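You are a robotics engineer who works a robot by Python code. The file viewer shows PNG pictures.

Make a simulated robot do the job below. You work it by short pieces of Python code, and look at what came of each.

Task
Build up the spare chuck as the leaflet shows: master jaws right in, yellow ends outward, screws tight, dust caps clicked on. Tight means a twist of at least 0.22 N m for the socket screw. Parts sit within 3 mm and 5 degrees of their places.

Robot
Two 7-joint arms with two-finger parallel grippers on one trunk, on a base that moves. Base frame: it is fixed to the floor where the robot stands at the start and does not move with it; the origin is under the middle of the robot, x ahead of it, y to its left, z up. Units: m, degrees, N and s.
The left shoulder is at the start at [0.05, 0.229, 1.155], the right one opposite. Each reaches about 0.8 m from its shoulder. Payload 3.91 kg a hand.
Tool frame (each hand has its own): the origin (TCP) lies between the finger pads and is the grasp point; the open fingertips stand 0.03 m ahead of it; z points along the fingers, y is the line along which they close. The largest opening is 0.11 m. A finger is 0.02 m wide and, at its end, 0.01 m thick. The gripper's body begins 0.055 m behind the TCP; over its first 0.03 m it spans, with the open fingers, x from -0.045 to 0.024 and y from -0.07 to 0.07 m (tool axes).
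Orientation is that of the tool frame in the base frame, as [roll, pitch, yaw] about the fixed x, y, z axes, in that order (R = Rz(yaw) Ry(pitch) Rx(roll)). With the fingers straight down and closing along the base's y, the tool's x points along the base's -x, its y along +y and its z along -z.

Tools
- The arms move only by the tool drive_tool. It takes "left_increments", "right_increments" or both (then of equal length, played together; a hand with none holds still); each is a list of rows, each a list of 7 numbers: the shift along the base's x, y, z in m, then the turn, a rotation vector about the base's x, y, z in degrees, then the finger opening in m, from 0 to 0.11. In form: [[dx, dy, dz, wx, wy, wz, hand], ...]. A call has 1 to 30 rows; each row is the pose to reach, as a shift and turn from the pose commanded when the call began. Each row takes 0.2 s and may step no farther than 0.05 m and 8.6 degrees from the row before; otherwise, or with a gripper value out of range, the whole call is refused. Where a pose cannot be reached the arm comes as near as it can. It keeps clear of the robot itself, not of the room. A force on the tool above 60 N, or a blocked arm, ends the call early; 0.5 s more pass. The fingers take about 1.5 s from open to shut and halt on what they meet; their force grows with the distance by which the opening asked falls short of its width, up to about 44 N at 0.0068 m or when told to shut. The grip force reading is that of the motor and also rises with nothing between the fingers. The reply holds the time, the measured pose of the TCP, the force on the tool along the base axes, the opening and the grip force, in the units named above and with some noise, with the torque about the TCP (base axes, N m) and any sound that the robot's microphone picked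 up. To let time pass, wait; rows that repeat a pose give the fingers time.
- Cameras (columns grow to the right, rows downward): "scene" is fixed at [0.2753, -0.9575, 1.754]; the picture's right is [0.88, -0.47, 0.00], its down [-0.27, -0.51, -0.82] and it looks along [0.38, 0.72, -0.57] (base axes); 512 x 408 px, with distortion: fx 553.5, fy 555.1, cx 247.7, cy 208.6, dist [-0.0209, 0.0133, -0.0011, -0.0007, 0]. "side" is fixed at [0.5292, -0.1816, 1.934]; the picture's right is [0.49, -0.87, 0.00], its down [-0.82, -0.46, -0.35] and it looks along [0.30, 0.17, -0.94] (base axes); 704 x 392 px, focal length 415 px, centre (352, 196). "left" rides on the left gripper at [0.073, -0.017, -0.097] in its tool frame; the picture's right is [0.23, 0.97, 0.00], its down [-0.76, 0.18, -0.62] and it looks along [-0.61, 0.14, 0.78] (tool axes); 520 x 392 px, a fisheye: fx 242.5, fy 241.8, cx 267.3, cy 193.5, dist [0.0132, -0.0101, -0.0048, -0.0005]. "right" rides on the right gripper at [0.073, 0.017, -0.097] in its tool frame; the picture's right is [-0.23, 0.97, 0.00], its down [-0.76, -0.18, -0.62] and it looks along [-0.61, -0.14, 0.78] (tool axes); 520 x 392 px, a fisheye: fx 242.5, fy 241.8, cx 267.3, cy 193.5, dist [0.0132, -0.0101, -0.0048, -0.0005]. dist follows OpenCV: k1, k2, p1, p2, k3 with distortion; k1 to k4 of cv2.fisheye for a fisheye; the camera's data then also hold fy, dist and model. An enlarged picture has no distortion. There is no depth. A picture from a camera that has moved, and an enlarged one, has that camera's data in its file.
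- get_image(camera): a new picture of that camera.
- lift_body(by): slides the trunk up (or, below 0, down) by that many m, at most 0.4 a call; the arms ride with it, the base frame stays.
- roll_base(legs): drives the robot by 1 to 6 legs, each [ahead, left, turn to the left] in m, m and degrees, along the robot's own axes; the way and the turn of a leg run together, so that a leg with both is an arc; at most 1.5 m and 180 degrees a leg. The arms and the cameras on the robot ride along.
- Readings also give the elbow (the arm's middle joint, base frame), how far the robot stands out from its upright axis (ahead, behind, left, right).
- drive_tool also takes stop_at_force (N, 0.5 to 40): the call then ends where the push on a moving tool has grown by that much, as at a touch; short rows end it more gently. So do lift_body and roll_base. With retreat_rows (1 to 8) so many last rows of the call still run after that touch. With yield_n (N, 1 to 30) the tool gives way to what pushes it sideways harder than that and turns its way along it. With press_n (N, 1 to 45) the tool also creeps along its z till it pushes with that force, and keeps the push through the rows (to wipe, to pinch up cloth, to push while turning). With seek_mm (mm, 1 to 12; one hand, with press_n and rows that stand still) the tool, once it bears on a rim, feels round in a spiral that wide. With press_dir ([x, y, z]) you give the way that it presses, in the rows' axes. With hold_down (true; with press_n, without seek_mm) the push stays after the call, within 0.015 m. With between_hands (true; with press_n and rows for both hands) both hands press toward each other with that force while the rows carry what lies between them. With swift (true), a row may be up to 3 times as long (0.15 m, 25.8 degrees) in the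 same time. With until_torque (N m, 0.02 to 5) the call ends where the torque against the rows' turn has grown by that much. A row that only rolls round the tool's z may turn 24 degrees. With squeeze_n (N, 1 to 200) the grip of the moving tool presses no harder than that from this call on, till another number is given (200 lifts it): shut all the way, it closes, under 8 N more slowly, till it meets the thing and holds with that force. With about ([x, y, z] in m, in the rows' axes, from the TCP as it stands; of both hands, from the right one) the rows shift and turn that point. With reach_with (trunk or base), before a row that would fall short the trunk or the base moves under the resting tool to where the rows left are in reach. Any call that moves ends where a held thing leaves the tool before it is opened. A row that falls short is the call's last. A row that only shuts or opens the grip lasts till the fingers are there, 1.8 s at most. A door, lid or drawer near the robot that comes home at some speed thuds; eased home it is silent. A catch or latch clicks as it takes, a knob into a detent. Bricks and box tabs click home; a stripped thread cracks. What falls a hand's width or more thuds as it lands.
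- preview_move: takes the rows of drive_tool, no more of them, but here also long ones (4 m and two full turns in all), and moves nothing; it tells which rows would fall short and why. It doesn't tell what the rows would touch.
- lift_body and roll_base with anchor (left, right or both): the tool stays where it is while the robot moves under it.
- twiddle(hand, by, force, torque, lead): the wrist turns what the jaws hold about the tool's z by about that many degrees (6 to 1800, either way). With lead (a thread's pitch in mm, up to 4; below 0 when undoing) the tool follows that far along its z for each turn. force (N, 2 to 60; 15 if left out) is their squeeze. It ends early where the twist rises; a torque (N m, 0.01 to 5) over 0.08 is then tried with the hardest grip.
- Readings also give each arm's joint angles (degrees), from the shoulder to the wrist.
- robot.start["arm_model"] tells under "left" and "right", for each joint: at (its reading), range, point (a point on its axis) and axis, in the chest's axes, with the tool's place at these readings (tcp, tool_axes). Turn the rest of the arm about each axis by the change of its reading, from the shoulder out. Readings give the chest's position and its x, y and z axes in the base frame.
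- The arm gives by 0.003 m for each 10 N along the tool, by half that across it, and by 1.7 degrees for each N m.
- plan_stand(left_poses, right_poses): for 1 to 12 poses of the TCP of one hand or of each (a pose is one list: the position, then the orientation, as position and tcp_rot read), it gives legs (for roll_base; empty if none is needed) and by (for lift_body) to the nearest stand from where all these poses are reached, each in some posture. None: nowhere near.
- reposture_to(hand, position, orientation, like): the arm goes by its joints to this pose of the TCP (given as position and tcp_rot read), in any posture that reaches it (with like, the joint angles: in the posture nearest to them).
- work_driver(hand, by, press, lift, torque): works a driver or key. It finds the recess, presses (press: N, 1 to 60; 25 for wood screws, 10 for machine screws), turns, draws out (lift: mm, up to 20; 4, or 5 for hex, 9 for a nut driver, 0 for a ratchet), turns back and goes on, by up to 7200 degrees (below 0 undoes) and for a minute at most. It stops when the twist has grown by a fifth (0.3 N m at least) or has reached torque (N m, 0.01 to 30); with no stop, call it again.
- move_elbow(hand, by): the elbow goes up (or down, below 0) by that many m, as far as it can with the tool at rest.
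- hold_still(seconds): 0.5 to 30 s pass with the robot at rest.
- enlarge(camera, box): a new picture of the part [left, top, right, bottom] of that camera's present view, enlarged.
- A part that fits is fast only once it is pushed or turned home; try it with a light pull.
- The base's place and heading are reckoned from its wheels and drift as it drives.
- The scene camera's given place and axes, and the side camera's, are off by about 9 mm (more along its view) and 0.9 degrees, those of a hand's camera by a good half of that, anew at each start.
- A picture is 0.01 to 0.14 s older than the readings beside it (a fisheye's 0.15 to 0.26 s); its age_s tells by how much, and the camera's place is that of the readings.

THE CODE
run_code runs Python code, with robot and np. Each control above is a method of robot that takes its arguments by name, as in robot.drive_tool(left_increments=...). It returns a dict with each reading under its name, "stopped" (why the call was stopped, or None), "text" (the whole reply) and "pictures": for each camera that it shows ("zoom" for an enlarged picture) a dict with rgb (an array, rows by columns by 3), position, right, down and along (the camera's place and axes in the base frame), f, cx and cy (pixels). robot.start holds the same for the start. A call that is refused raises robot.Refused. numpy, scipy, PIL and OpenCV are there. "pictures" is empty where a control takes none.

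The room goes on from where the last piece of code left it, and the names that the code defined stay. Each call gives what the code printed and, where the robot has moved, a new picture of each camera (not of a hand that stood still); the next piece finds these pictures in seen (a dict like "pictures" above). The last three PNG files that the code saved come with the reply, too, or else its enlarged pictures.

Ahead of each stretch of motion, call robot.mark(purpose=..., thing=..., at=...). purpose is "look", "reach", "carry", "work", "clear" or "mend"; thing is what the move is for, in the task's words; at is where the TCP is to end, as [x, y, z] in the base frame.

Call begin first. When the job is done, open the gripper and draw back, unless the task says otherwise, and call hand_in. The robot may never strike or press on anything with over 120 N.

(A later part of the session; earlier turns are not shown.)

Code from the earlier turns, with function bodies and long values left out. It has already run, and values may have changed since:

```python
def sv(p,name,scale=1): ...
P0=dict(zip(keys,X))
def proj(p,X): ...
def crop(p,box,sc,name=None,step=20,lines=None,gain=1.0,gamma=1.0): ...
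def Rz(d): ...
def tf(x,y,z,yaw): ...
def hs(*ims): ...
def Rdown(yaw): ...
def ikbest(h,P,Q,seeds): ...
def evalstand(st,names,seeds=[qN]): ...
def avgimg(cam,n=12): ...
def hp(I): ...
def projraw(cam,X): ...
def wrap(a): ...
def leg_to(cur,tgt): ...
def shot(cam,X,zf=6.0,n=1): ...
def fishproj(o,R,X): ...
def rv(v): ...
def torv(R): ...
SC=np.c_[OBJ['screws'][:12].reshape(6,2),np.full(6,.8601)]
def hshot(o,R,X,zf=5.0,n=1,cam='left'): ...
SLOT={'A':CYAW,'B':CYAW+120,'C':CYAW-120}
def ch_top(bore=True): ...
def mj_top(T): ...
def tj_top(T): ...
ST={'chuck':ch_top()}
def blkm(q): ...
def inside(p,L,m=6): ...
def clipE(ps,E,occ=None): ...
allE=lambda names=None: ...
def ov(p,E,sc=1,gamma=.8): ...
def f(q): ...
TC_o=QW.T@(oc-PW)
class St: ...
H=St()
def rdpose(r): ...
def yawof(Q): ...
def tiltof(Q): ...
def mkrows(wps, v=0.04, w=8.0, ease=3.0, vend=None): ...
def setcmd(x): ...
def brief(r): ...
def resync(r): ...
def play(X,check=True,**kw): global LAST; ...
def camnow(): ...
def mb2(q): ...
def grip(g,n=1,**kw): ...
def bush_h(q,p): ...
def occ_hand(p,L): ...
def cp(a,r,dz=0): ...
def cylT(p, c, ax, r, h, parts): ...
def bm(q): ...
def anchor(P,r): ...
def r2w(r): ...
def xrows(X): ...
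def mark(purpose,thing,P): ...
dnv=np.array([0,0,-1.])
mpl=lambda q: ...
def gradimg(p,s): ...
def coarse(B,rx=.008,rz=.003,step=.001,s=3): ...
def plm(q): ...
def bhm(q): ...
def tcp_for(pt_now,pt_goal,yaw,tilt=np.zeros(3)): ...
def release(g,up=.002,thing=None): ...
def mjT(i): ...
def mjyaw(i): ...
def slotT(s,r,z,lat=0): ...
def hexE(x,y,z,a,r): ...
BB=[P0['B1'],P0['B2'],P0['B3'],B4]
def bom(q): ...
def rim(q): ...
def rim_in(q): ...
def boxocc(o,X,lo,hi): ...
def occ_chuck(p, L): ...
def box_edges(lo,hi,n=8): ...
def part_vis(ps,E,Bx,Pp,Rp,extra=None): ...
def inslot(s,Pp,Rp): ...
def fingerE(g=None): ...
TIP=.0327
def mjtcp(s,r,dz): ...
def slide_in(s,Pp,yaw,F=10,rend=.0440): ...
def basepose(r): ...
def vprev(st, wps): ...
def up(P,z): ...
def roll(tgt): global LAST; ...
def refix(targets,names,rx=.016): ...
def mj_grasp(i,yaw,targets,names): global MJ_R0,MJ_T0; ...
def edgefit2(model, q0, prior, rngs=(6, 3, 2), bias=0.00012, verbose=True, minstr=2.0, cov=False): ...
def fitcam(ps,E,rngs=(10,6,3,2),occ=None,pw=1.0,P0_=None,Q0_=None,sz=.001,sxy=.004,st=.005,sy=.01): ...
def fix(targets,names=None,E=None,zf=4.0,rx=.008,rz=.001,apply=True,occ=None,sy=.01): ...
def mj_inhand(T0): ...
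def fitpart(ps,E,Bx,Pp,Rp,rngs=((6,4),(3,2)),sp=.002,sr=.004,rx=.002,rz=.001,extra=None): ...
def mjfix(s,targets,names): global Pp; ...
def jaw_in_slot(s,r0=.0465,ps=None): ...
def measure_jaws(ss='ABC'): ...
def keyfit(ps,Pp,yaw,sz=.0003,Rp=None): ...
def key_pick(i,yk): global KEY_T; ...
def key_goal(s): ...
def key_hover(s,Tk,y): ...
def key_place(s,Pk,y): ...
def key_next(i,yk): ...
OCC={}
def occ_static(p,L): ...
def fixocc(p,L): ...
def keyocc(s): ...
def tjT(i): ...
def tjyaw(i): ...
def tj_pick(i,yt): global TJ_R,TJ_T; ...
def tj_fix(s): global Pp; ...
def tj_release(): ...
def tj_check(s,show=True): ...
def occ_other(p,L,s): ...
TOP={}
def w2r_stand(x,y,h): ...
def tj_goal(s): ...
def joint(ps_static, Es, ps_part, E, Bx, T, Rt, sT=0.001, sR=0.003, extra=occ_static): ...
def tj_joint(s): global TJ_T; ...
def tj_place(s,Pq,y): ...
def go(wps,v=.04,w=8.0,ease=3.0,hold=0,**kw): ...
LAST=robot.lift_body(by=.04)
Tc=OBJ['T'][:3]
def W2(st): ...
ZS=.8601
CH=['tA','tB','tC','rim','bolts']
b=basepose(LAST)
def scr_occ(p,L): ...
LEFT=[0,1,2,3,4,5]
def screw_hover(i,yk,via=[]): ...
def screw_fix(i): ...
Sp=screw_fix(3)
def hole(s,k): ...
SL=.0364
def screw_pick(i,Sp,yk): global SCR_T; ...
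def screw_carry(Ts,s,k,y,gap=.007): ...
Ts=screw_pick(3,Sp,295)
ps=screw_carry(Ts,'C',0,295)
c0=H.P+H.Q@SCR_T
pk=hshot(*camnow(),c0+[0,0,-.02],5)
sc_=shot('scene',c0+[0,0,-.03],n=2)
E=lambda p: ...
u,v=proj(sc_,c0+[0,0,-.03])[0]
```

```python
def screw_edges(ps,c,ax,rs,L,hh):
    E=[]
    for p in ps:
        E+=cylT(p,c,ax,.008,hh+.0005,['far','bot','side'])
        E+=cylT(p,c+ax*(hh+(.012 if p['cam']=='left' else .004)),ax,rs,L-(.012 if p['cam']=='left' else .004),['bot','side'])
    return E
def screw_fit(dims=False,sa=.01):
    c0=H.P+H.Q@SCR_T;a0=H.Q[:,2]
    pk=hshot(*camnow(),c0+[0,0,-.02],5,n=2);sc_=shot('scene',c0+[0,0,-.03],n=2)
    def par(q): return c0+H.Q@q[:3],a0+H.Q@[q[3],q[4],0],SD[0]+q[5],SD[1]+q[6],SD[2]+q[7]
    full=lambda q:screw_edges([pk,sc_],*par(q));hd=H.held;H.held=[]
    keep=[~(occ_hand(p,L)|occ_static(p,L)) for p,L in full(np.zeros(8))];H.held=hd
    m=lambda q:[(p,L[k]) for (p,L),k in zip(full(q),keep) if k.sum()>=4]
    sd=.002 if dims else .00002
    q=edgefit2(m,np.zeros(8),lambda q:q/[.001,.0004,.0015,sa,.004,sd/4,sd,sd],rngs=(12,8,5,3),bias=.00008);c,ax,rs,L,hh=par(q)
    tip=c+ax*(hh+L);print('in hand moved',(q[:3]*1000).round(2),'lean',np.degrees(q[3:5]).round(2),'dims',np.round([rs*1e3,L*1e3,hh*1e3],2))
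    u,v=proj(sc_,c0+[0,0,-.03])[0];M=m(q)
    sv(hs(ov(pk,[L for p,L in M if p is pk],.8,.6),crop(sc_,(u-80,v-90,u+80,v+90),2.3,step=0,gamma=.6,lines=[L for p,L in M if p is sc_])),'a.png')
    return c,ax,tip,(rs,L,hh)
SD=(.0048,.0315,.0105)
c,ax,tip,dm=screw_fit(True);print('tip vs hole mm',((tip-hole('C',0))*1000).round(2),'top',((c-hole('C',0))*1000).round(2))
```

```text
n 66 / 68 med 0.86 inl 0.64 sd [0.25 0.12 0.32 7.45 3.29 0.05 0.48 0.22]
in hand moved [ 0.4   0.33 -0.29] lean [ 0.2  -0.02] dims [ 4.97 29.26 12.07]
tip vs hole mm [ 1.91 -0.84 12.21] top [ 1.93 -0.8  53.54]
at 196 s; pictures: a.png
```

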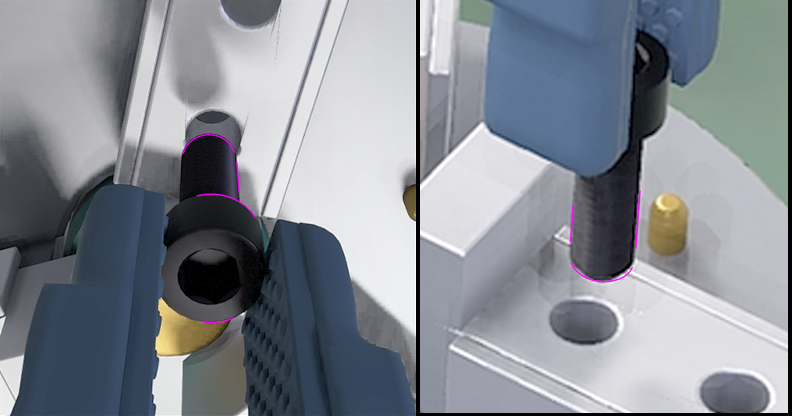

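```python
SD=(.0049,.0297,.0118);SL=.0315
def screw_insert(s,k,tip,y,depth=.0225):
    T=tcp_for(tip,hole(s,k),y);mark('carry','socket screw',T-[0,0,.0205])
    r=go([(T+[0,0,.003],y,None,.001),(T+[0,0,-depth],y,None,0)],v=.005,ease=1.5,stop_at_force=5)
    d=(T[2]-r2w(r)[0][2])*1000;print('tip depth by reading mm',d.round(1));return T,d
tipq=.7*tip+.3*(H.P+H.Q@(SCR_T+[0,0,.0415]))
T,d=screw_insert('C',0,tipq,295)
sc_=shot('scene',hole('C',0)+[0,0,.01],n=2);u,v=proj(sc_,hole('C',0)+[0,0,.01])[0]
sv(crop(sc_,(u-100,v-90,u+100,v+70),3,step=0,gamma=.6),'a.png')
```

```text
t 198.5 W [ 0.7854 -0.2505  0.9808] yaw -64.9 tilt [-0.1 -0.5] F [0.0, -0.9, -0.3] T [0.0, -0.01, 0.01] grip 0.0152 44.4 
  q [86.2, 23.8, -81.3, 80.0, -94.6, 96.1, 20.8] elbow [0.7546, 0.031, 1.1423] stopped: None
  >> ["left joints allow a turn about the tool's z of: [190.0, -150.0]"]
tip depth by reading mm 21.9
at 199 s; pictures: scene, left, side, a.png
```

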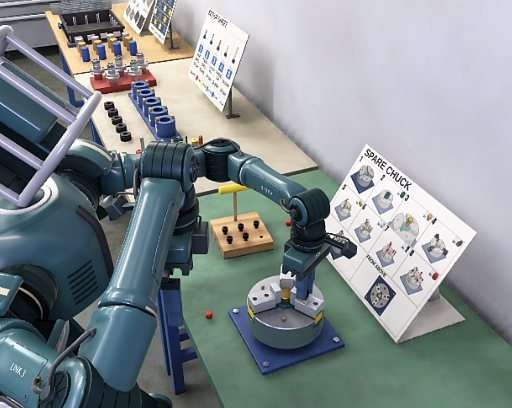

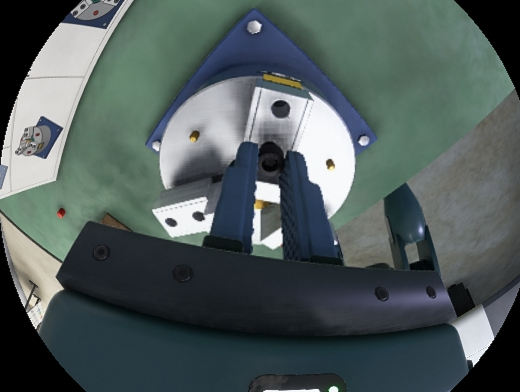

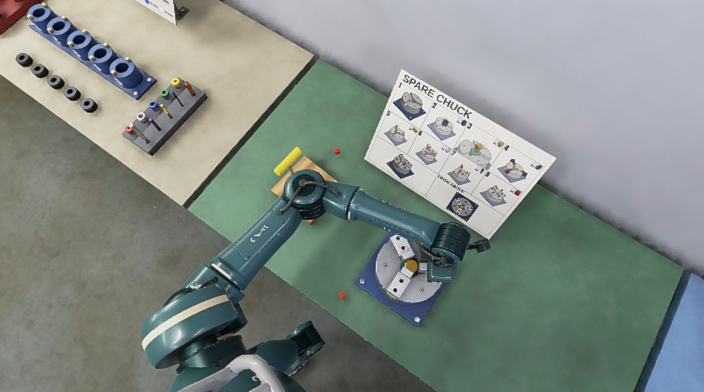

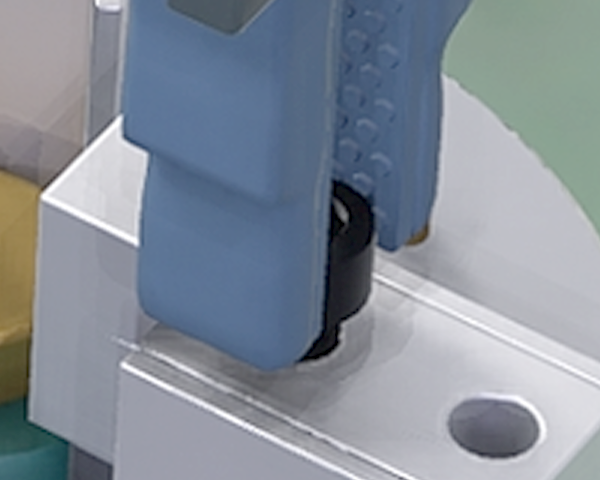

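```python
mark('carry','socket screw',H.P-[0,0,.004])
r=go([(H.P+[0,0,-.008],295,None,0)],v=.003,ease=1,stop_at_force=4)
Pk=H.P.copy()
ps=fix([TOP[j][0]+Rz(SLOT[j])@[.012,0,0] for j in 'ABC']+[cp(-5,.07),cp(-125,.07),BB[1],BB[2]],CH,rx=.003,rz=.003,zf=3.5,apply=False)
print('head top above jaw mm',((H.Pm+H.Qm@SCR_T-hole('C',0))*1000).round(2))
sc_=shot('scene',hole('C',0)+[0,0,.01],n=2);u,v=proj(sc_,hole('C',0)+[0,0,.01])[0]
sv(crop(sc_,(u-100,v-90,u+100,v+70),2.5,step=0,gamma=.6),'a.png')
```

```text
t 199.7 W [ 0.7854 -0.2513  0.9777] yaw -64.9 tilt [-0.  -0.4] F [-0.7, -0.5, 0.2] T [0.0, -0.02, 0.0] grip 0.0152 44.4 
  q [86.0, 23.9, -81.4, 80.2, -94.8, 95.8, 20.9] elbow [0.7532, 0.0326, 1.1409] stopped: stopped in row 3 (left hand): the force on the tool changed by as much as was asked; the commanded pose now lies on the row's line, as far along as the tool got
  >> ["left joints allow a turn about the tool's z of: [190.0, -150.0]", "stopped in row 3 (left hand): the force on the tool changed by as much as was asked; the commanded pose now lies on the row's line, as far along as the tool got"]
  n 439 / 461 med 1.05 inl 0.85 sd [0.07 0.08 0.06 0.4  0.32 0.28]
fix: P [ 0.7841 -0.2493  0.9777] moved mm [-1.3   2.06  0.01] yaw -64.89 tilt [ 0.18 -0.17]
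head top above jaw mm [-0.7   0.53 16.15]
at 200 s; pictures: scene, side, a.png
```

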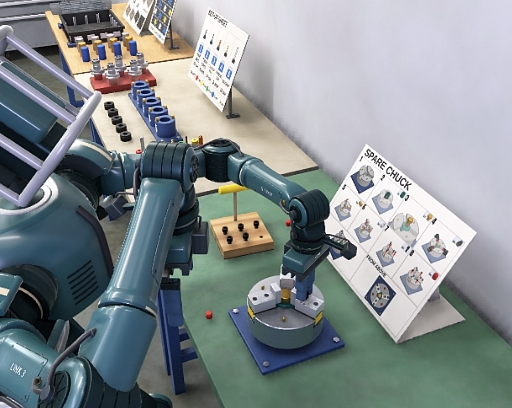

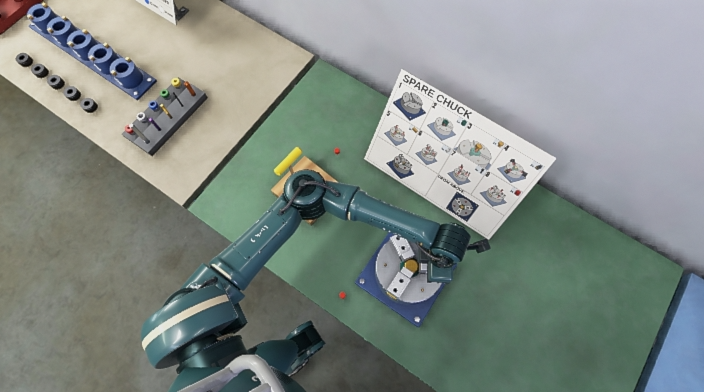

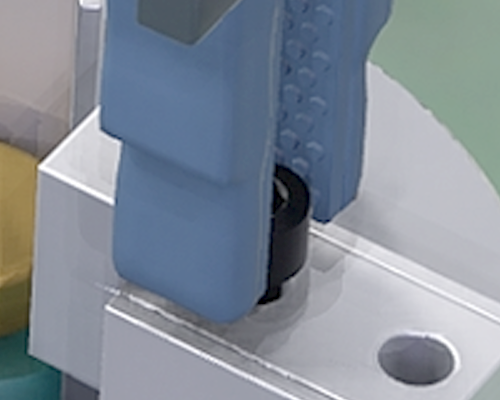

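```python
H.P=H.Pm.copy();H.Q=Rdown(H.yaw);anchor(H.P,LAST)
SCREWED={}
def screw_done(s,k):
    mark('clear','socket screw',up(H.P,1.02));release(.026,.001)
    OCC['s%d%s'%(k,s)]=(hole(s,k),np.eye(3),[([-.009,-.009,-.0005],[.009,.009,.017])])
def screw_cycle(i,yk,s,k,y):
    global tipq
    screw_hover(i,yk,via=[(up(H.P,1.025),None,.030,.025)]);Sp=screw_fix(i)
    Ts=screw_pick(i,Sp,yk);screw_carry(Ts,s,k,y,gap=.009)
    c,ax,tip,dm=screw_fit();t0=H.P+H.Q@(SCR_T+[0,0,.0415]);print('tip vs hole mm',((tip-hole(s,k))*1000).round(2),'by hand',((t0-hole(s,k))*1000).round(2))
    tipq=.7*tip+.3*t0
screw_done('C',0)
screw_cycle(4,295,'C',1,295)
```

```text
t 200.4 W [ 0.7819 -0.2497  0.9786] yaw -64.9 tilt [-0.  -0.4] F [-0.2, -0.1, 0.1] T [0.01, 0.0, -0.03] grip 0.0263 0.0 
  q [86.1, 23.8, -81.3, 80.2, -94.7, 95.9, 20.9] elbow [0.7532, 0.0326, 1.1409] stopped: None
  >> ["left joints allow a turn about the tool's z of: [190.0, -150.0]"]
t 203.9 W [0.8263 0.1026 0.9043] yaw -65.2 tilt [-0.2 -0.4] F [-0.2, -0.9, -0.2] T [0.01, -0.01, 0.0] grip 0.032 0.2 
  q [70.4, 82.0, -79.4, 106.5, -94.7, 82.1, -10.6] elbow [0.6543, 0.3179, 1.141] stopped: None
  >> ["left joints allow a turn about the tool's z of: [160.0, -180.0]"]
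  n 133 / 136 med 0.94 inl 0.86 sd [0.4  0.2  0.24 1.2  2.35 0.26]
fix: P [0.8287 0.1042 0.905 ] moved mm [0.51 2.89 0.15] yaw -64.93 tilt [-0.86 -0.2 ]
  n 37 / 52 med 0.9 inl 0.95 sd [0.12 0.14 0.2 ]
screw off mm [1.13 2.07 0.08]
t 205.5 W [0.8287 0.1033 0.8861] yaw -65.3 tilt [ 0.6 -0.4] F [0.2, -0.3, 0.2] T [0.03, 0.01, -0.02] grip 0.026 0.1 
  q [68.1, 81.5, -80.6, 106.3, -97.0, 78.5, -9.9] elbow [0.6562, 0.317, 1.1372] stopped: None
  >> ["left joints allow a turn about the tool's z of: [160.0, -180.0]"]
t 206.1 W [0.8287 0.1033 0.8861] yaw -65.3 tilt [ 0.6 -0.4] F [0.2, 0.5, -0.4] T [0.0, -0.01, 0.0] grip 0.0152 43.9 
  q [68.1, 81.5, -80.6, 106.3, -97.0, 78.5, -9.9] elbow [0.6562, 0.317, 1.1372] stopped: None
  >> ["left joints allow a turn about the tool's z of: [160.0, -180.0]"]
t 210.1 W [ 0.796  -0.274   1.0118] yaw -65.2 tilt [ 0.6 -0.4] F [0.7, -0.9, -0.4] T [-0.01, 0.0, -0.02] grip 0.0152 43.8 
  q [89.5, 17.8, -79.9, 70.8, -94.5, 98.8, 17.4] elbow [0.7459, 0.0021, 1.1609] stopped: None
  >> ["left joints allow a turn about the tool's z of: [190.0, -150.0]"]
  n 485 / 491 med 0.6 inl 0.9 sd [0.09 0.11 0.07 0.43 0.33 0.25]
fix: P [ 0.7956 -0.2781  1.0121] moved mm [-0.73 -3.7   0.06] yaw -65.24 tilt [0.86 0.12]
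  n 67 / 68 med 1.44 inl 0.54 sd [0.15 0.1  0.21 4.55 3.15 0.   0.02 0.02]
in hand moved [ 0.01  0.54 -0.52] lean [-0.1   0.08] dims [ 4.9 29.7 11.8]
tip vs hole mm [-0.31 -3.76  9.57] by hand [ 0.27 -3.56  9.07]
at 210 s; pictures: scene, left, side, a.png
```

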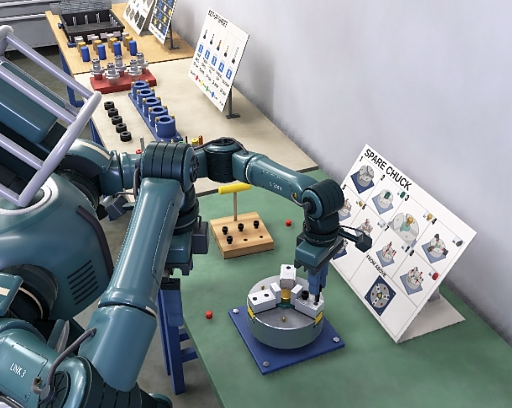

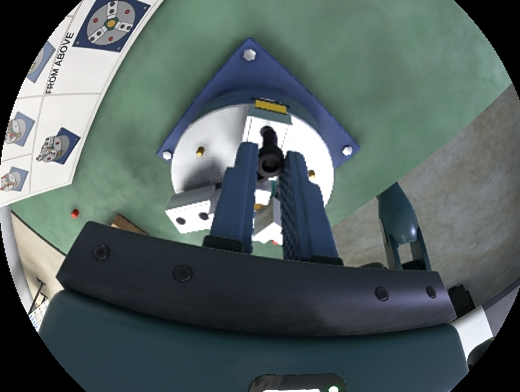

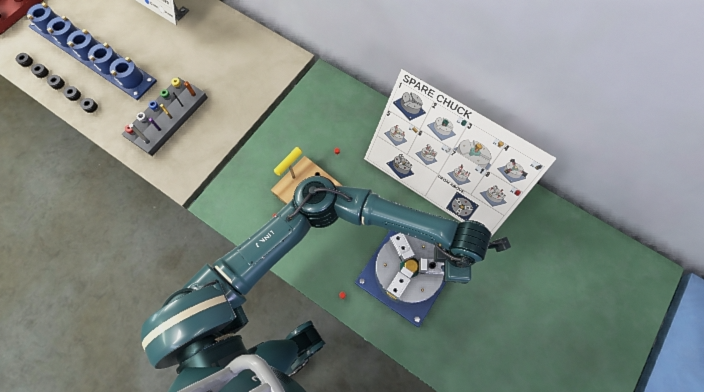

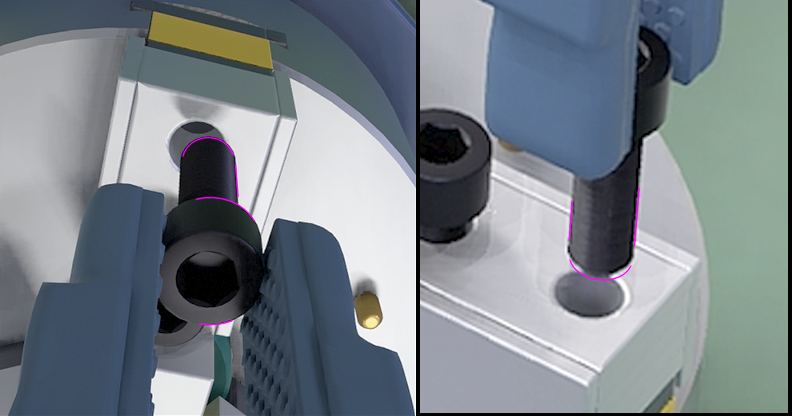

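```python
import inspect
print(H.P,H.yaw,H.g,tipq,hole('C',1))
from PIL import Image
Image.fromarray(np.zeros((8,8,3),np.uint8)).save('a.png')
```

```text
[ 0.7956 -0.2781  1.0121] 294.7582578952102 0.0 [ 0.7962 -0.278   0.9463] [ 0.7963 -0.2743  0.9369]
at 210 s; pictures: a.png
```

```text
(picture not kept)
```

```python
T,d=screw_insert('C',1,tipq,295,depth=.0262)
print(LAST['text'])
pk=hshot(*camnow(),hole('C',1)+[0,0,.008],4)
sv(pk['rgb'] if 'rgb' in pk else ov(pk,[]),'a.png')
```

```text
t 212.2 W [ 0.7961 -0.2746  0.9774] yaw -65.3 tilt [ 0.  -0.5] F [-0.9, -1.5, 1.9] T [-0.03, 0.04, -0.01] grip 0.0152 43.9 
  q [86.1, 18.9, -81.1, 71.9, -95.9, 95.5, 17.1] elbow [0.7498, 0.004, 1.1428] stopped: None
  >> ["left joints allow a turn about the tool's z of: [190.0, -150.0]"]
tip depth by reading mm 25.3
time: 212.2
left_position: [0.8037, -0.2898, 0.9804]
left_tcp_rot: [179.8, -0.5, -65.8]
left_wrist_force: [-0.9, -1.5, 1.9]
left_wrist_torque: [-0.03, 0.04, -0.01]
left_grip_width: 0.0152
left_gripper_force: 43.9
left_joint angles: [86.1, 18.9, -81.1, 71.9, -95.9, 95.5, 17.1]
left_elbow: [0.7498, 0.004, 1.1428]
right_position: [0.4821, -0.3803, 1.2155]
right_tcp_rot: [180.0, 0.0, 149.5]
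right_wrist_force: [0.8, 0.3, 0.0]
right_wrist_torque: [-0.04, 0.0, 0.0]
right_grip_width: 0.1101
right_gripper_force: 0.1
right_joint angles: [117.9, 41.8, -71.9, 112.6, -53.9, 113.2, -98.1]
right_elbow: [0.2994, -0.5785, 1.2793]
left joints allow a turn about the tool's z of: [190.0, -150.0]
trunk travel left (down, up): [-0.378, 0.125]
robot x, y, heading: [0.287, -0.0893, -30.6]
stands out: [0.643, 0.295, 0.378, 0.488]
chest position: [0.2888, -0.0847, 1.1587]
chest axes: [[0.8614, -0.508, 0.0002], [0.508, 0.8614, 0.0003], [-0.0003, -0.0001, 1.0]]
at 212 s; pictures: scene, left, side, a.png
```

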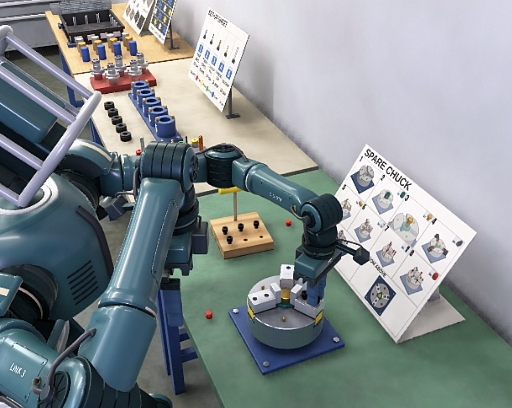

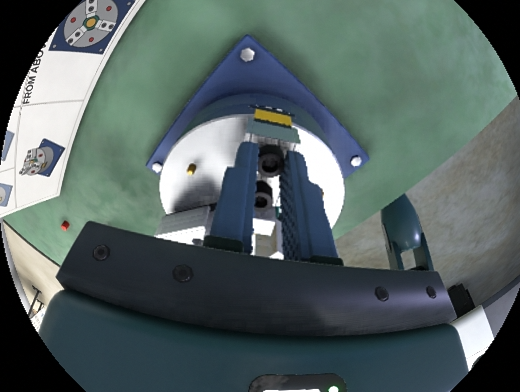

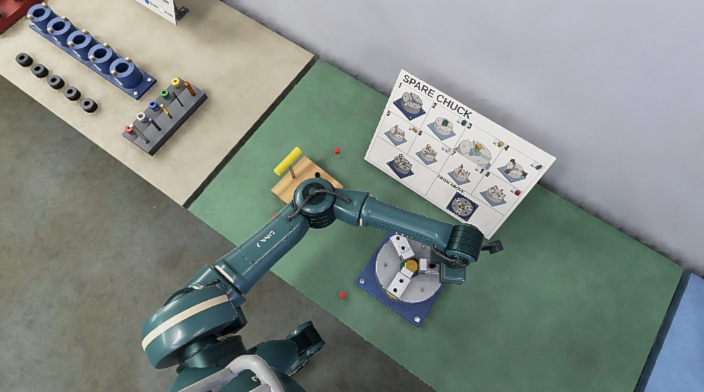

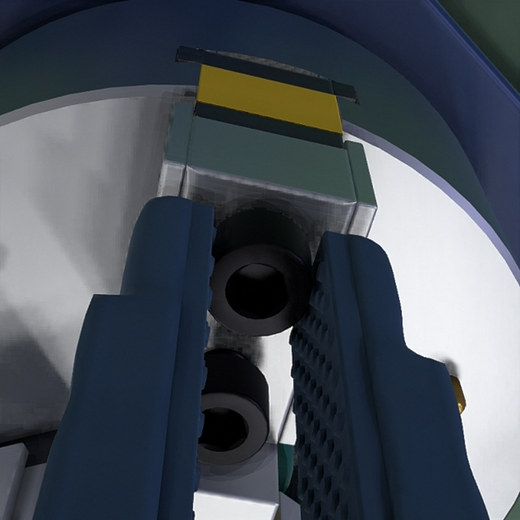

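```python
screw_done('C',1)
screw_cycle(5,355,'B',0,355)
```

```text
t 212.9 W [ 0.7973 -0.2743  0.9771] yaw -65.2 tilt [ 0.  -0.5] F [0.3, 0.2, 0.5] T [0.01, 0.0, 0.01] grip 0.0263 0.1 
  q [86.1, 19.1, -81.0, 72.0, -95.9, 95.5, 17.1] elbow [0.7488, 0.0082, 1.1392] stopped: None
  >> ["left joints allow a turn about the tool's z of: [190.0, -150.0]"]
t 216.6 W [0.7846 0.1099 0.9061] yaw -5.2 tilt [ 0.4 -0.3] F [1.4, 0.8, -0.7] T [0.01, -0.01, 0.01] grip 0.0312 0.1 
  q [68.6, 88.7, -79.8, 117.3, -95.8, 79.7, 53.9] elbow [0.63, 0.3397, 1.1514] stopped: None
  >> ["left joints allow a turn about the tool's z of: [220.0, -110.0]"]
  n 177 / 181 med 0.4 inl 0.94 sd [0.11 0.08 0.06 0.3  0.55 0.21]
fix: P [0.7836 0.1123 0.905 ] moved mm [-0.33  2.63  0.22] yaw -5.17 tilt [ 0.14 -0.04]
  n 41 / 52 med 1.5 inl 0.93 sd [0.15 0.07 0.2 ]
screw off mm [-0.34  0.01  0.09]
t 218.2 W [0.7838 0.1079 0.8847] yaw -4.9 tilt [ 0.1 -0.4] F [1.1, 0.6, -0.5] T [0.02, -0.01, 0.0] grip 0.0261 0.1 
  q [66.4, 87.2, -81.2, 116.2, -97.6, 77.0, 54.9] elbow [0.6318, 0.3373, 1.1495] stopped: None
  >> ["left joints allow a turn about the tool's z of: [220.0, -110.0]"]
t 218.8 W [0.7838 0.1078 0.8848] yaw -4.9 tilt [ 0.2 -0.4] F [-0.5, -0.2, -0.1] T [-0.03, 0.0, -0.01] grip 0.0153 44.5 
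  q [66.4, 87.2, -81.2, 116.2, -97.6, 77.0, 54.9] elbow [0.6318, 0.3373, 1.1495] stopped: None
  >> ["left joints allow a turn about the tool's z of: [220.0, -110.0]"]
t 222.5 W [ 0.7178 -0.2036  1.0111] yaw -4.9 tilt [ 0.1 -0.4] F [0.5, 0.3, -0.1] T [0.0, 0.02, 0.01] grip 0.0153 44.2 
  q [90.1, 32.0, -81.4, 101.4, -88.4, 98.2, 94.6] elbow [0.7561, 0.0755, 1.1592] stopped: None
  >> ["left joints allow a turn about the tool's z of: [260.0, -80.0]"]
  n 676 / 684 med 0.6 inl 0.75 sd [0.06 0.06 0.05 0.29 0.28 0.23]
fix: P [ 0.7194 -0.2037  1.0127] moved mm [ 0.99 -0.59  0.73] yaw -4.82 tilt [-0.35 -0.02]
  n 69 / 69 med 0.74 inl 0.81 sd [0.12 0.12 0.14 3.46 3.37 0.   0.02 0.02]
in hand moved [-0.16 -0.03 -0.69] lean [ 0.71 -0.26] dims [ 4.9 29.7 11.8]
tip vs hole mm [ 0.96 -0.42 10.41] by hand [ 0.59 -0.61  9.73]
at 223 s; pictures: scene, left, side, a.png
```

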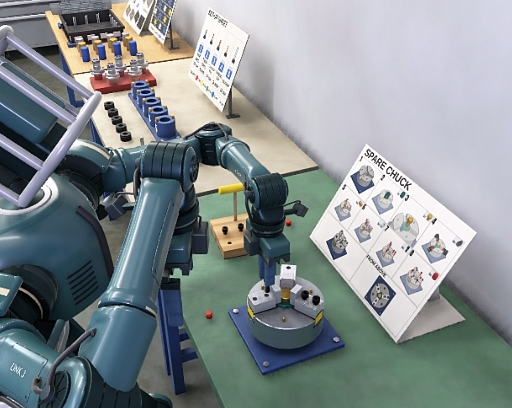

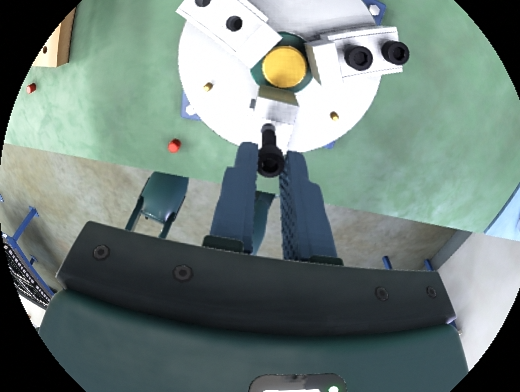

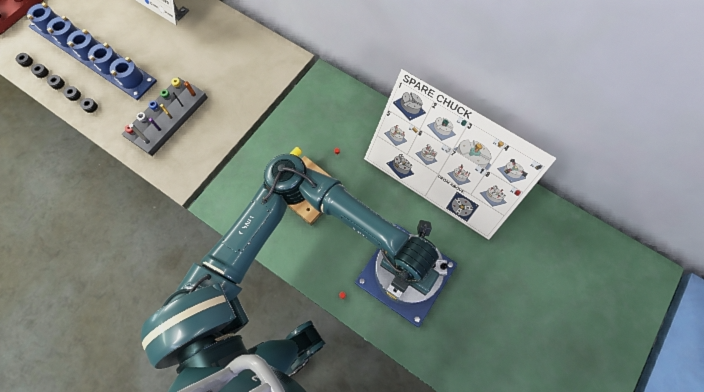

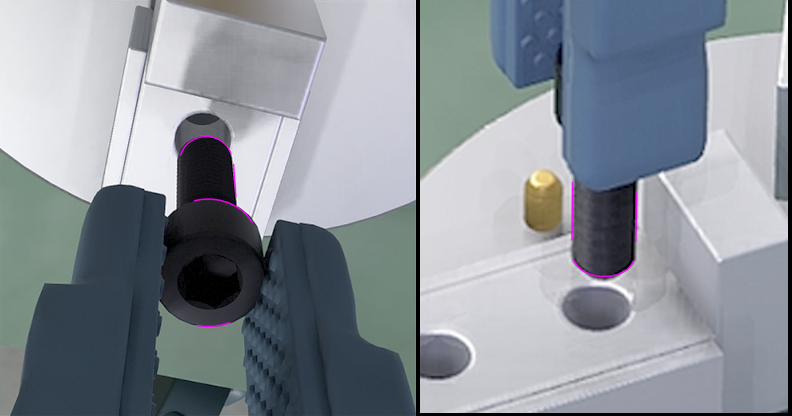

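```python
T,d=screw_insert('B',0,tipq,355,depth=.0258)
pk=hshot(*camnow(),hole('B',0)+[0,0,.008],4)
sv(ov(pk,[]),'a.png')
```

```text
t 224.5 W [ 0.7187 -0.2045  0.9796] yaw -5.0 tilt [ 0.5 -0.2] F [-1.0, 0.8, 1.9] T [-0.09, 0.08, 0.02] grip 0.0153 44.0 
  q [86.8, 32.5, -83.5, 102.5, -92.1, 95.0, 94.8] elbow [0.7604, 0.0775, 1.1445] stopped: None
  >> ["left joints allow a turn about the tool's z of: [260.0, -80.0]"]
tip depth by reading mm 22.9
at 225 s; pictures: scene, left, side, a.png
```

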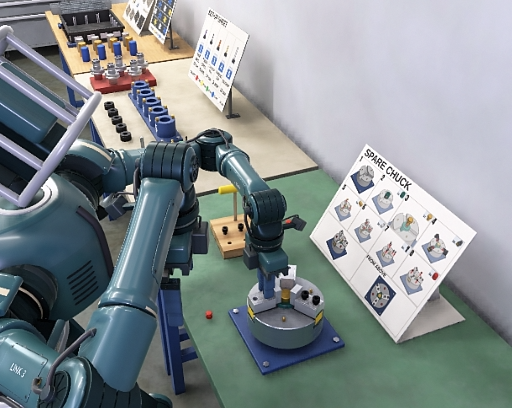

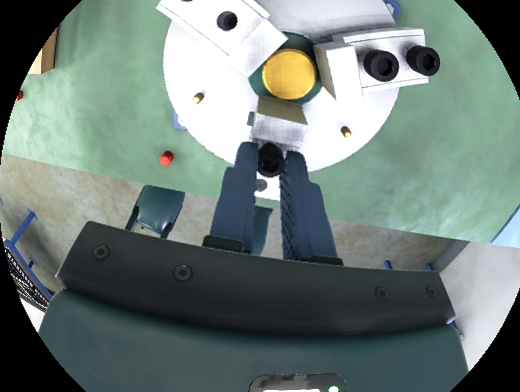

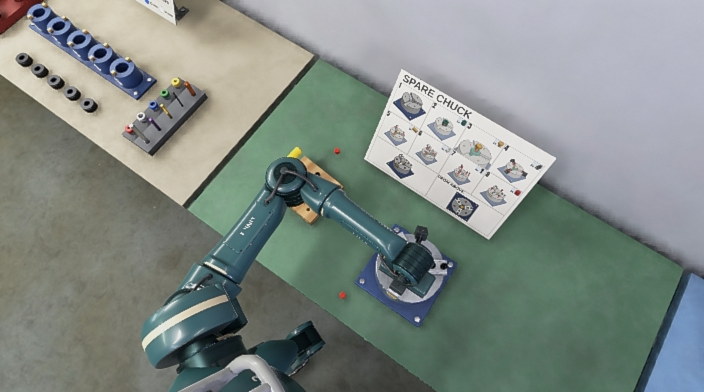

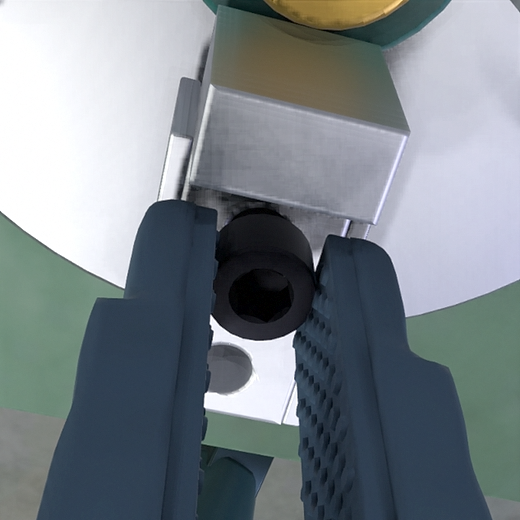

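```python
s,k='B',0
ps=fix([TOP[j][0]+Rz(SLOT[j])@[.012,0,0] for j in 'ABC']+[cp(SLOT[s]+60,.07),cp(SLOT[s]-60,.07)],CH,rx=.003,zf=3.5,apply=False)
print('cmd',H.P,'meas',H.Pm,'T',T,'depth',(T[2]-H.Pm[2])*1000)
sc_=shot('scene',hole('B',0)+[0,0,.005],n=2)
u,v=proj(sc_,hole('B',0)+[0,0,.005])[0]
sv(crop(sc_,(u-120,v-120,u+120,v+120),2.5,step=0,gamma=.7),'a.png')
```

```text
n 368 / 370 med 0.66 inl 0.76 sd [0.08 0.08 0.05 0.49 0.52 0.44]
fix: P [ 0.7183 -0.2035  0.979 ] moved mm [ 0.15 -0.26  2.32] yaw -4.74 tilt [0.04 0.15]
cmd [ 0.7182 -0.2033  0.9767] meas [ 0.7183 -0.2035  0.979 ] T [ 0.7182 -0.2033  1.0025] depth 23.47901725892887
at 225 s; pictures: a.png
```

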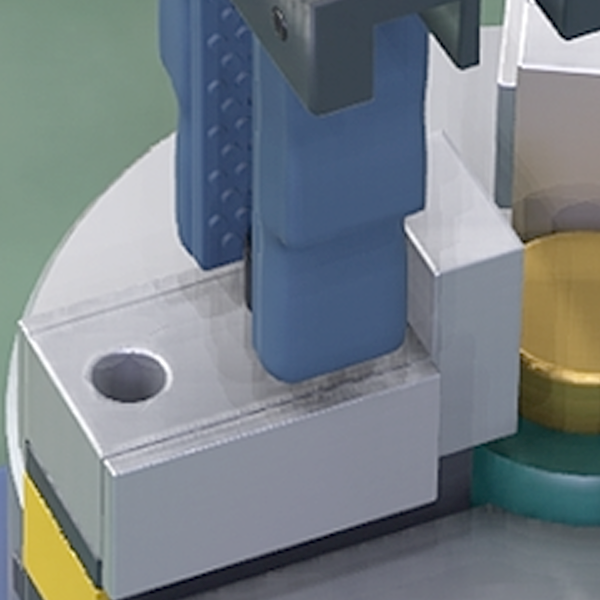

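```python
screw_done('B',0)
screw_hover(2,439.3,via=[(up(H.P,1.025),None,.030,.025)]);Sp=screw_fix(2)
```

```text
t 225.2 W [ 0.7181 -0.204   0.9778] yaw -5.0 tilt [ 0.5 -0.2] F [-0.2, 1.0, 0.4] T [0.02, 0.03, 0.01] grip 0.0265 0.1 
  q [86.6, 32.5, -83.5, 102.4, -92.3, 94.8, 94.7] elbow [0.7604, 0.0775, 1.1445] stopped: None
  >> ["left joints allow a turn about the tool's z of: [260.0, -70.0]"]
t 229.1 W [0.7927 0.1525 0.9043] yaw 79.3 tilt [0.2 0.6] F [0.7, -0.2, 0.0] T [0.01, -0.02, 0.01] grip 0.0314 0.1 
  q [73.3, 93.6, -85.2, 114.7, -94.5, 79.1, 130.8] elbow [0.6042, 0.3555, 1.1566] stopped: None
  >> ["left joints allow a turn about the tool's z of: [300.0, -40.0]"]
  n 56 / 64 med 0.21 inl 0.98 sd [0.35 0.39 0.36 2.29 2.09 1.25]
fix: P [0.7901 0.1568 0.9039] moved mm [-2.29  2.82 -0.94] yaw 79.15 tilt [-0.16  0.25]
  n 41 / 52 med 0.9 inl 0.85 sd [0.07 0.16 0.19]
screw off mm [-0.05 -0.01  0.07]
at 229 s; pictures: scene, left, side, a.png
```

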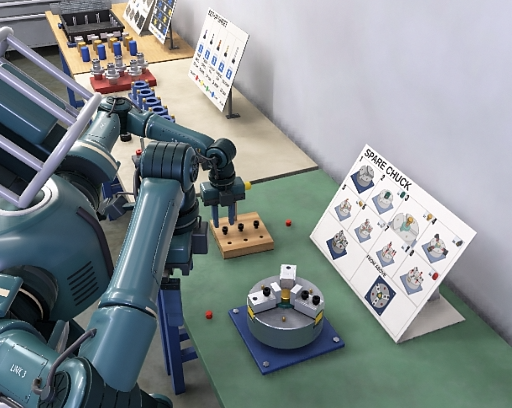

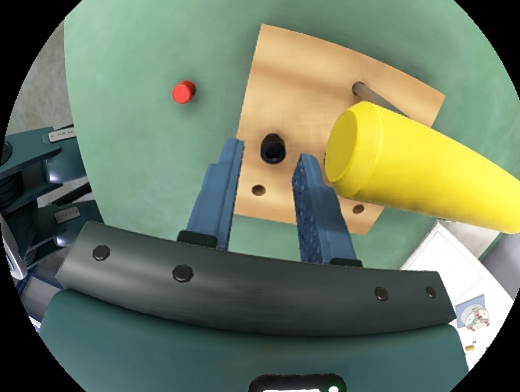

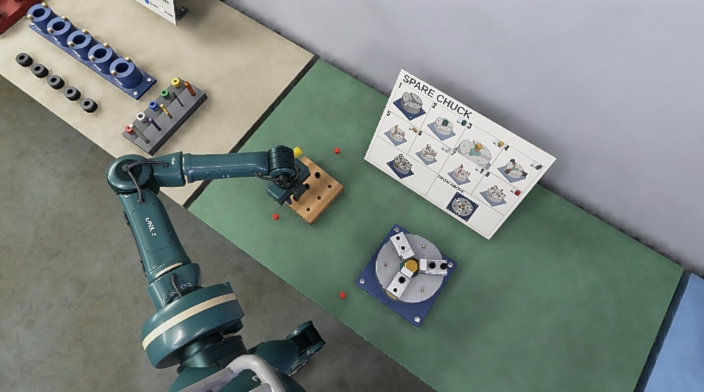

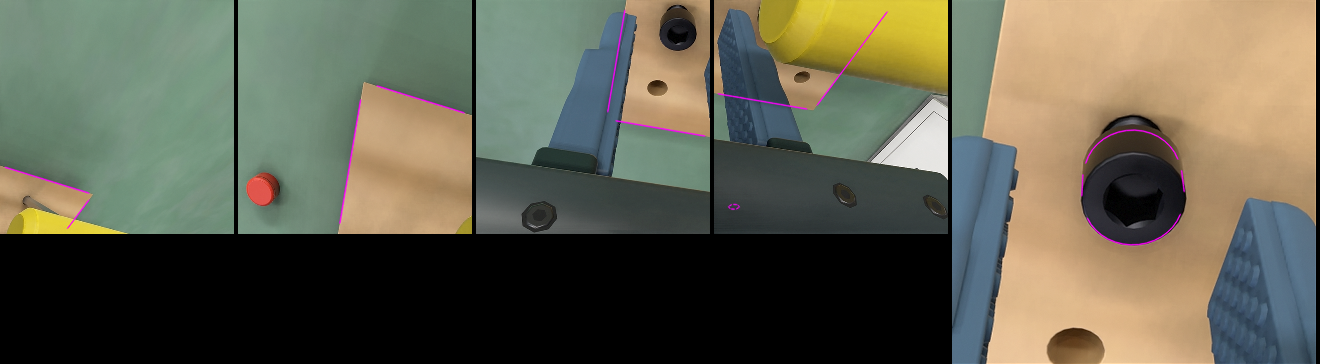

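```python
X=H.P+H.Q@[.04,0,-.07]
a=shot('scene',X,zf=3.5,n=1);b=shot('side',X,zf=4,n=1)
sv(hs(ov(a,[]),ov(b,[])),'a.png')
print(H.P,H.Q@TC_o+H.P,Tc,SC[2],SC[1],SC[0])
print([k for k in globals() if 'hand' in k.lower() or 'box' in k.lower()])
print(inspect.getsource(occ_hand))
```

```text
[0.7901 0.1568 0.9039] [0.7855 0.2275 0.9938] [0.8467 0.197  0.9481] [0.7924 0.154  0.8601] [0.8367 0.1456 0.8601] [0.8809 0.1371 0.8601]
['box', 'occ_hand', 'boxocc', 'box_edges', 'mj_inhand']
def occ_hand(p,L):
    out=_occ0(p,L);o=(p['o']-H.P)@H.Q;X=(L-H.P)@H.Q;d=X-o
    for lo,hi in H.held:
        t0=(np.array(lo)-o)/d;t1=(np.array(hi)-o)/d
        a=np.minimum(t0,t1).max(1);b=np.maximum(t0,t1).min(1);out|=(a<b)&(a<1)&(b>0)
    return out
at 229 s; pictures: a.png
```

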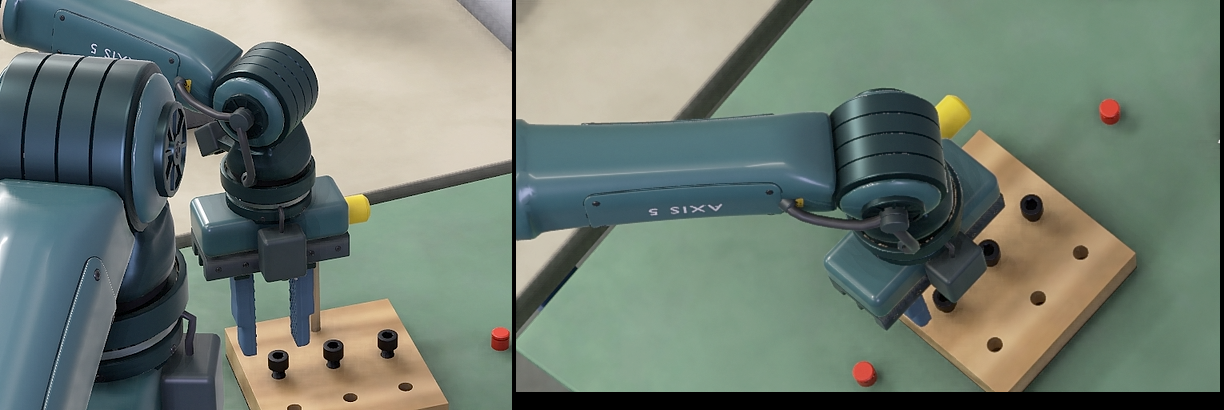

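```python
Ts=screw_pick(2,Sp,439.3)
def screw_carry(Ts,s,k,y,gap=.007,back=[0,-.02,0]):
    Th=hole(s,k)+[0,0,gap+SL+.010]-Rdown(y)@SCR_T;mark('carry','socket screw',Th-[0,0,gap+.02])
    go([(Ts+[0,0,.045],None,None,0.008),(up(Ts,1.02)+back,None,None,.05),(up(Th,1.04),y,None,.02),(Th,y,None,0)],v=.037,hold=1)
    H.held=[(SCR_T+[-.009,-.009,-.001],SCR_T+[.009,.009,.011]),(SCR_T+[-.006,-.006,0],SCR_T+[.006,.006,.011+SL])]
    return fix([TOP[j][0]+Rz(SLOT[j])@[.012,0,0] for j in 'ABC']+[cp(SLOT[s]+60,.07),cp(SLOT[s]-60,.07)]+[b for b in BB if np.linalg.norm(b[:2]-hole(s,k)[:2])<.15],CH,rx=.005,zf=3.5)
screw_carry(Ts,'B',1,355,gap=.009)
def screw_aim(s,k):
    global tipq
    c,ax,tip,dm=screw_fit();t0=H.P+H.Q@(SCR_T+[0,0,.0415]);print('tip vs hole mm',((tip-hole(s,k))*1000).round(2),'by hand',((t0-hole(s,k))*1000).round(2))
    tipq=.7*tip+.3*t0
screw_aim('B',1)
```

```text
t 230.3 W [0.7923 0.1547 0.8861] yaw 79.7 tilt [0.4 0.4] F [-0.4, -0.2, 0.1] T [0.0, 0.03, 0.01] grip 0.0254 0.0 
  q [71.3, 92.2, -86.7, 113.5, -96.2, 75.8, 131.9] elbow [0.6127, 0.3521, 1.153] stopped: None
  >> ["left joints allow a turn about the tool's z of: [300.0, -40.0]"]
t 230.9 W [0.7924 0.1546 0.8859] yaw 79.1 tilt [0.4 0.4] F [-0.6, 0.3, 0.3] T [-0.01, 0.0, 0.01] grip 0.0146 43.5 
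  q [71.3, 92.2, -86.7, 113.5, -96.2, 75.7, 131.4] elbow [0.6127, 0.3521, 1.153] stopped: None
  >> ["left joints allow a turn about the tool's z of: [300.0, -40.0]"]
t 235.0 W [ 0.6916 -0.1994  1.0124] yaw -4.9 tilt [ 0.3 -0.3] F [-0.1, 0.5, -0.1] T [-0.01, 0.0, 0.03] grip 0.0145 43.8 
  q [90.6, 31.5, -81.7, 105.7, -87.5, 97.8, 99.6] elbow [0.7579, 0.073, 1.1634] stopped: None
  >> ["left joints allow a turn about the tool's z of: [270.0, -70.0]"]
  n 716 / 735 med 0.58 inl 0.82 sd [0.06 0.05 0.05 0.25 0.28 0.25]
fix: P [ 0.6942 -0.2045  1.0128] moved mm [ 2.66 -3.79  0.8 ] yaw -4.77 tilt [-0.17 -0.05]
  n 69 / 69 med 0.73 inl 0.9 sd [0.11 0.12 0.13 3.54 3.34 0.   0.02 0.02]
in hand moved [-0.57  0.02 -0.76] lean [ 0.35 -0.21] dims [ 4.9 29.7 11.8]
tip vs hole mm [ 2.16 -3.68 10.55] by hand [ 2.47 -3.85  9.8 ]
at 235 s; pictures: scene, left, side, a.png
```

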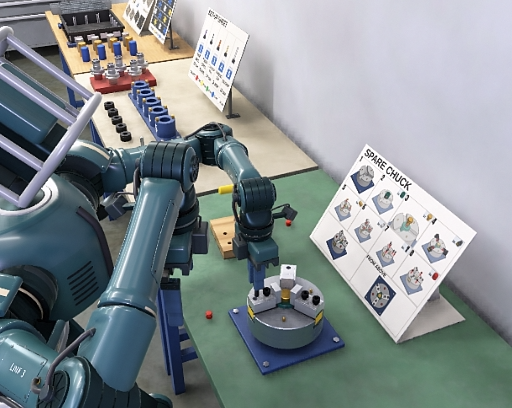

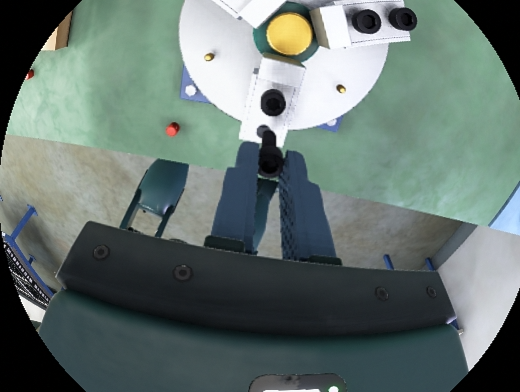

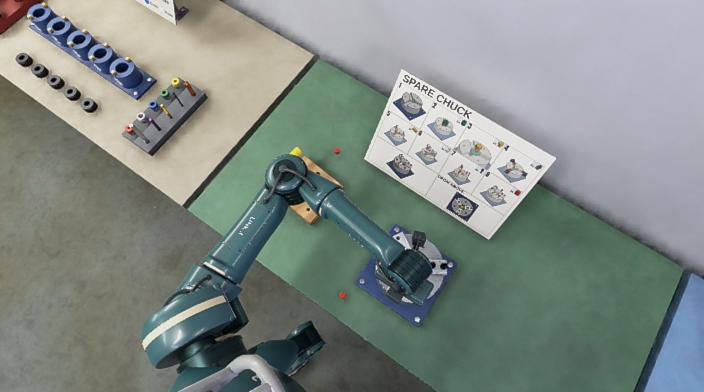

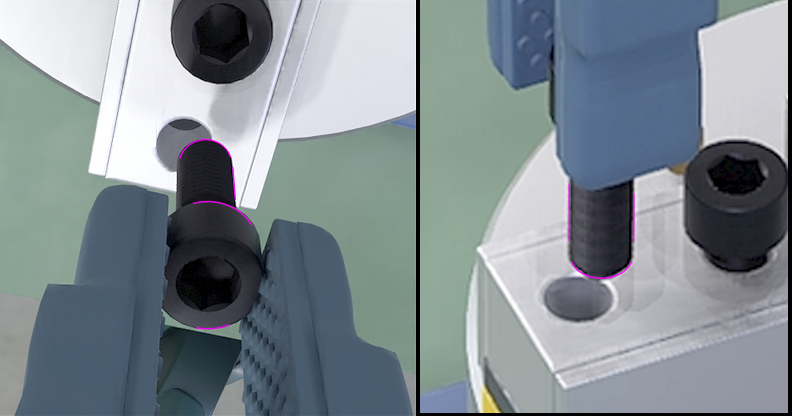

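```python
T,d=screw_insert('B',1,tipq,355,depth=.0258)
pk=hshot(*camnow(),hole('B',1)+[0,0,.008],4)
sv(ov(pk,[]),'a.png')
```

```text
t 237.1 W [ 0.6898 -0.2012  0.9785] yaw -4.8 tilt [ 0.4 -0.5] F [0.0, -1.6, 1.9] T [-0.02, 0.03, 0.01] grip 0.0145 44.2 
  q [87.1, 32.5, -83.9, 107.5, -91.4, 94.6, 100.0] elbow [0.757, 0.0788, 1.1453] stopped: None
  >> ["left joints allow a turn about the tool's z of: [270.0, -70.0]"]
tip depth by reading mm 24.0
at 237 s; pictures: scene, left, side, a.png
```

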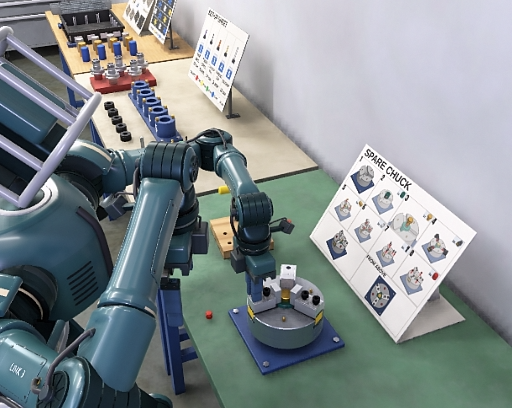

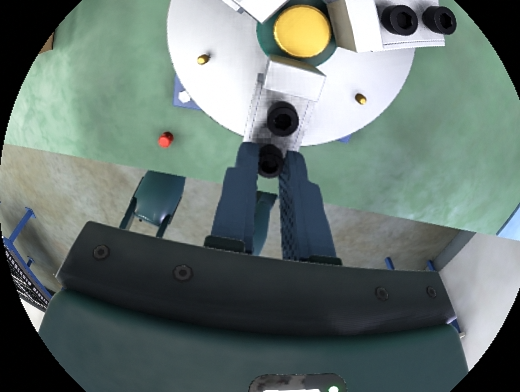

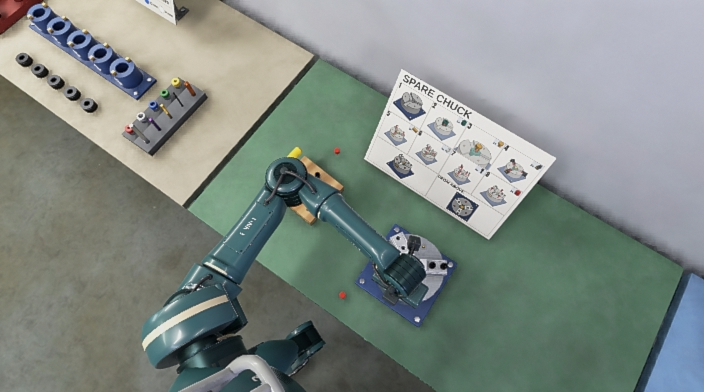

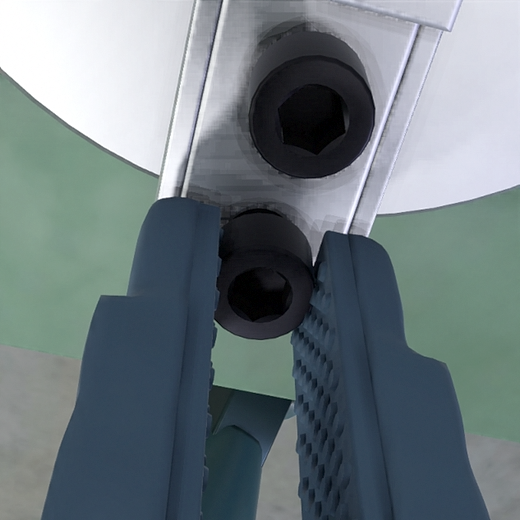

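```python
screw_done('B',1)
screw_hover(1,439.3,via=[(up(H.P,1.025),None,.030,.025)]);Sp=screw_fix(1)
```

```text
t 237.9 W [ 0.6911 -0.2     0.9762] yaw -5.1 tilt [ 0.3 -0.2] F [-0.9, 0.0, -0.6] T [0.0, -0.01, 0.02] grip 0.0264 0.2 
  q [87.0, 32.4, -84.1, 107.5, -91.6, 94.7, 99.8] elbow [0.7586, 0.0762, 1.1405] stopped: None
  >> ["left joints allow a turn about the tool's z of: [270.0, -70.0]"]
t 241.8 W [0.8358 0.1461 0.9059] yaw 79.1 tilt [0.4 0.3] F [0.1, -0.2, 0.5] T [0.03, -0.05, 0.03] grip 0.0314 0.0 
  q [73.7, 87.0, -84.2, 104.5, -93.9, 80.1, 126.9] elbow [0.6353, 0.3324, 1.152] stopped: None
  >> ["left joints allow a turn about the tool's z of: [290.0, -40.0]"]
  n 40 / 64 med 0.04 inl 1.0 sd [0.82 0.31 0.26 1.82 4.48 0.82]
fix: P [0.8343 0.1501 0.9042] moved mm [-2.39  4.49 -0.59] yaw 79.11 tilt [-0.06  0.13]
  n 3 / 52 med 0.32 inl 1.0 sd [0.48 0.2  0.2 ]
screw off mm [-3.26 -2.63  0.02]
at 242 s; pictures: scene, left, side, a.png
```

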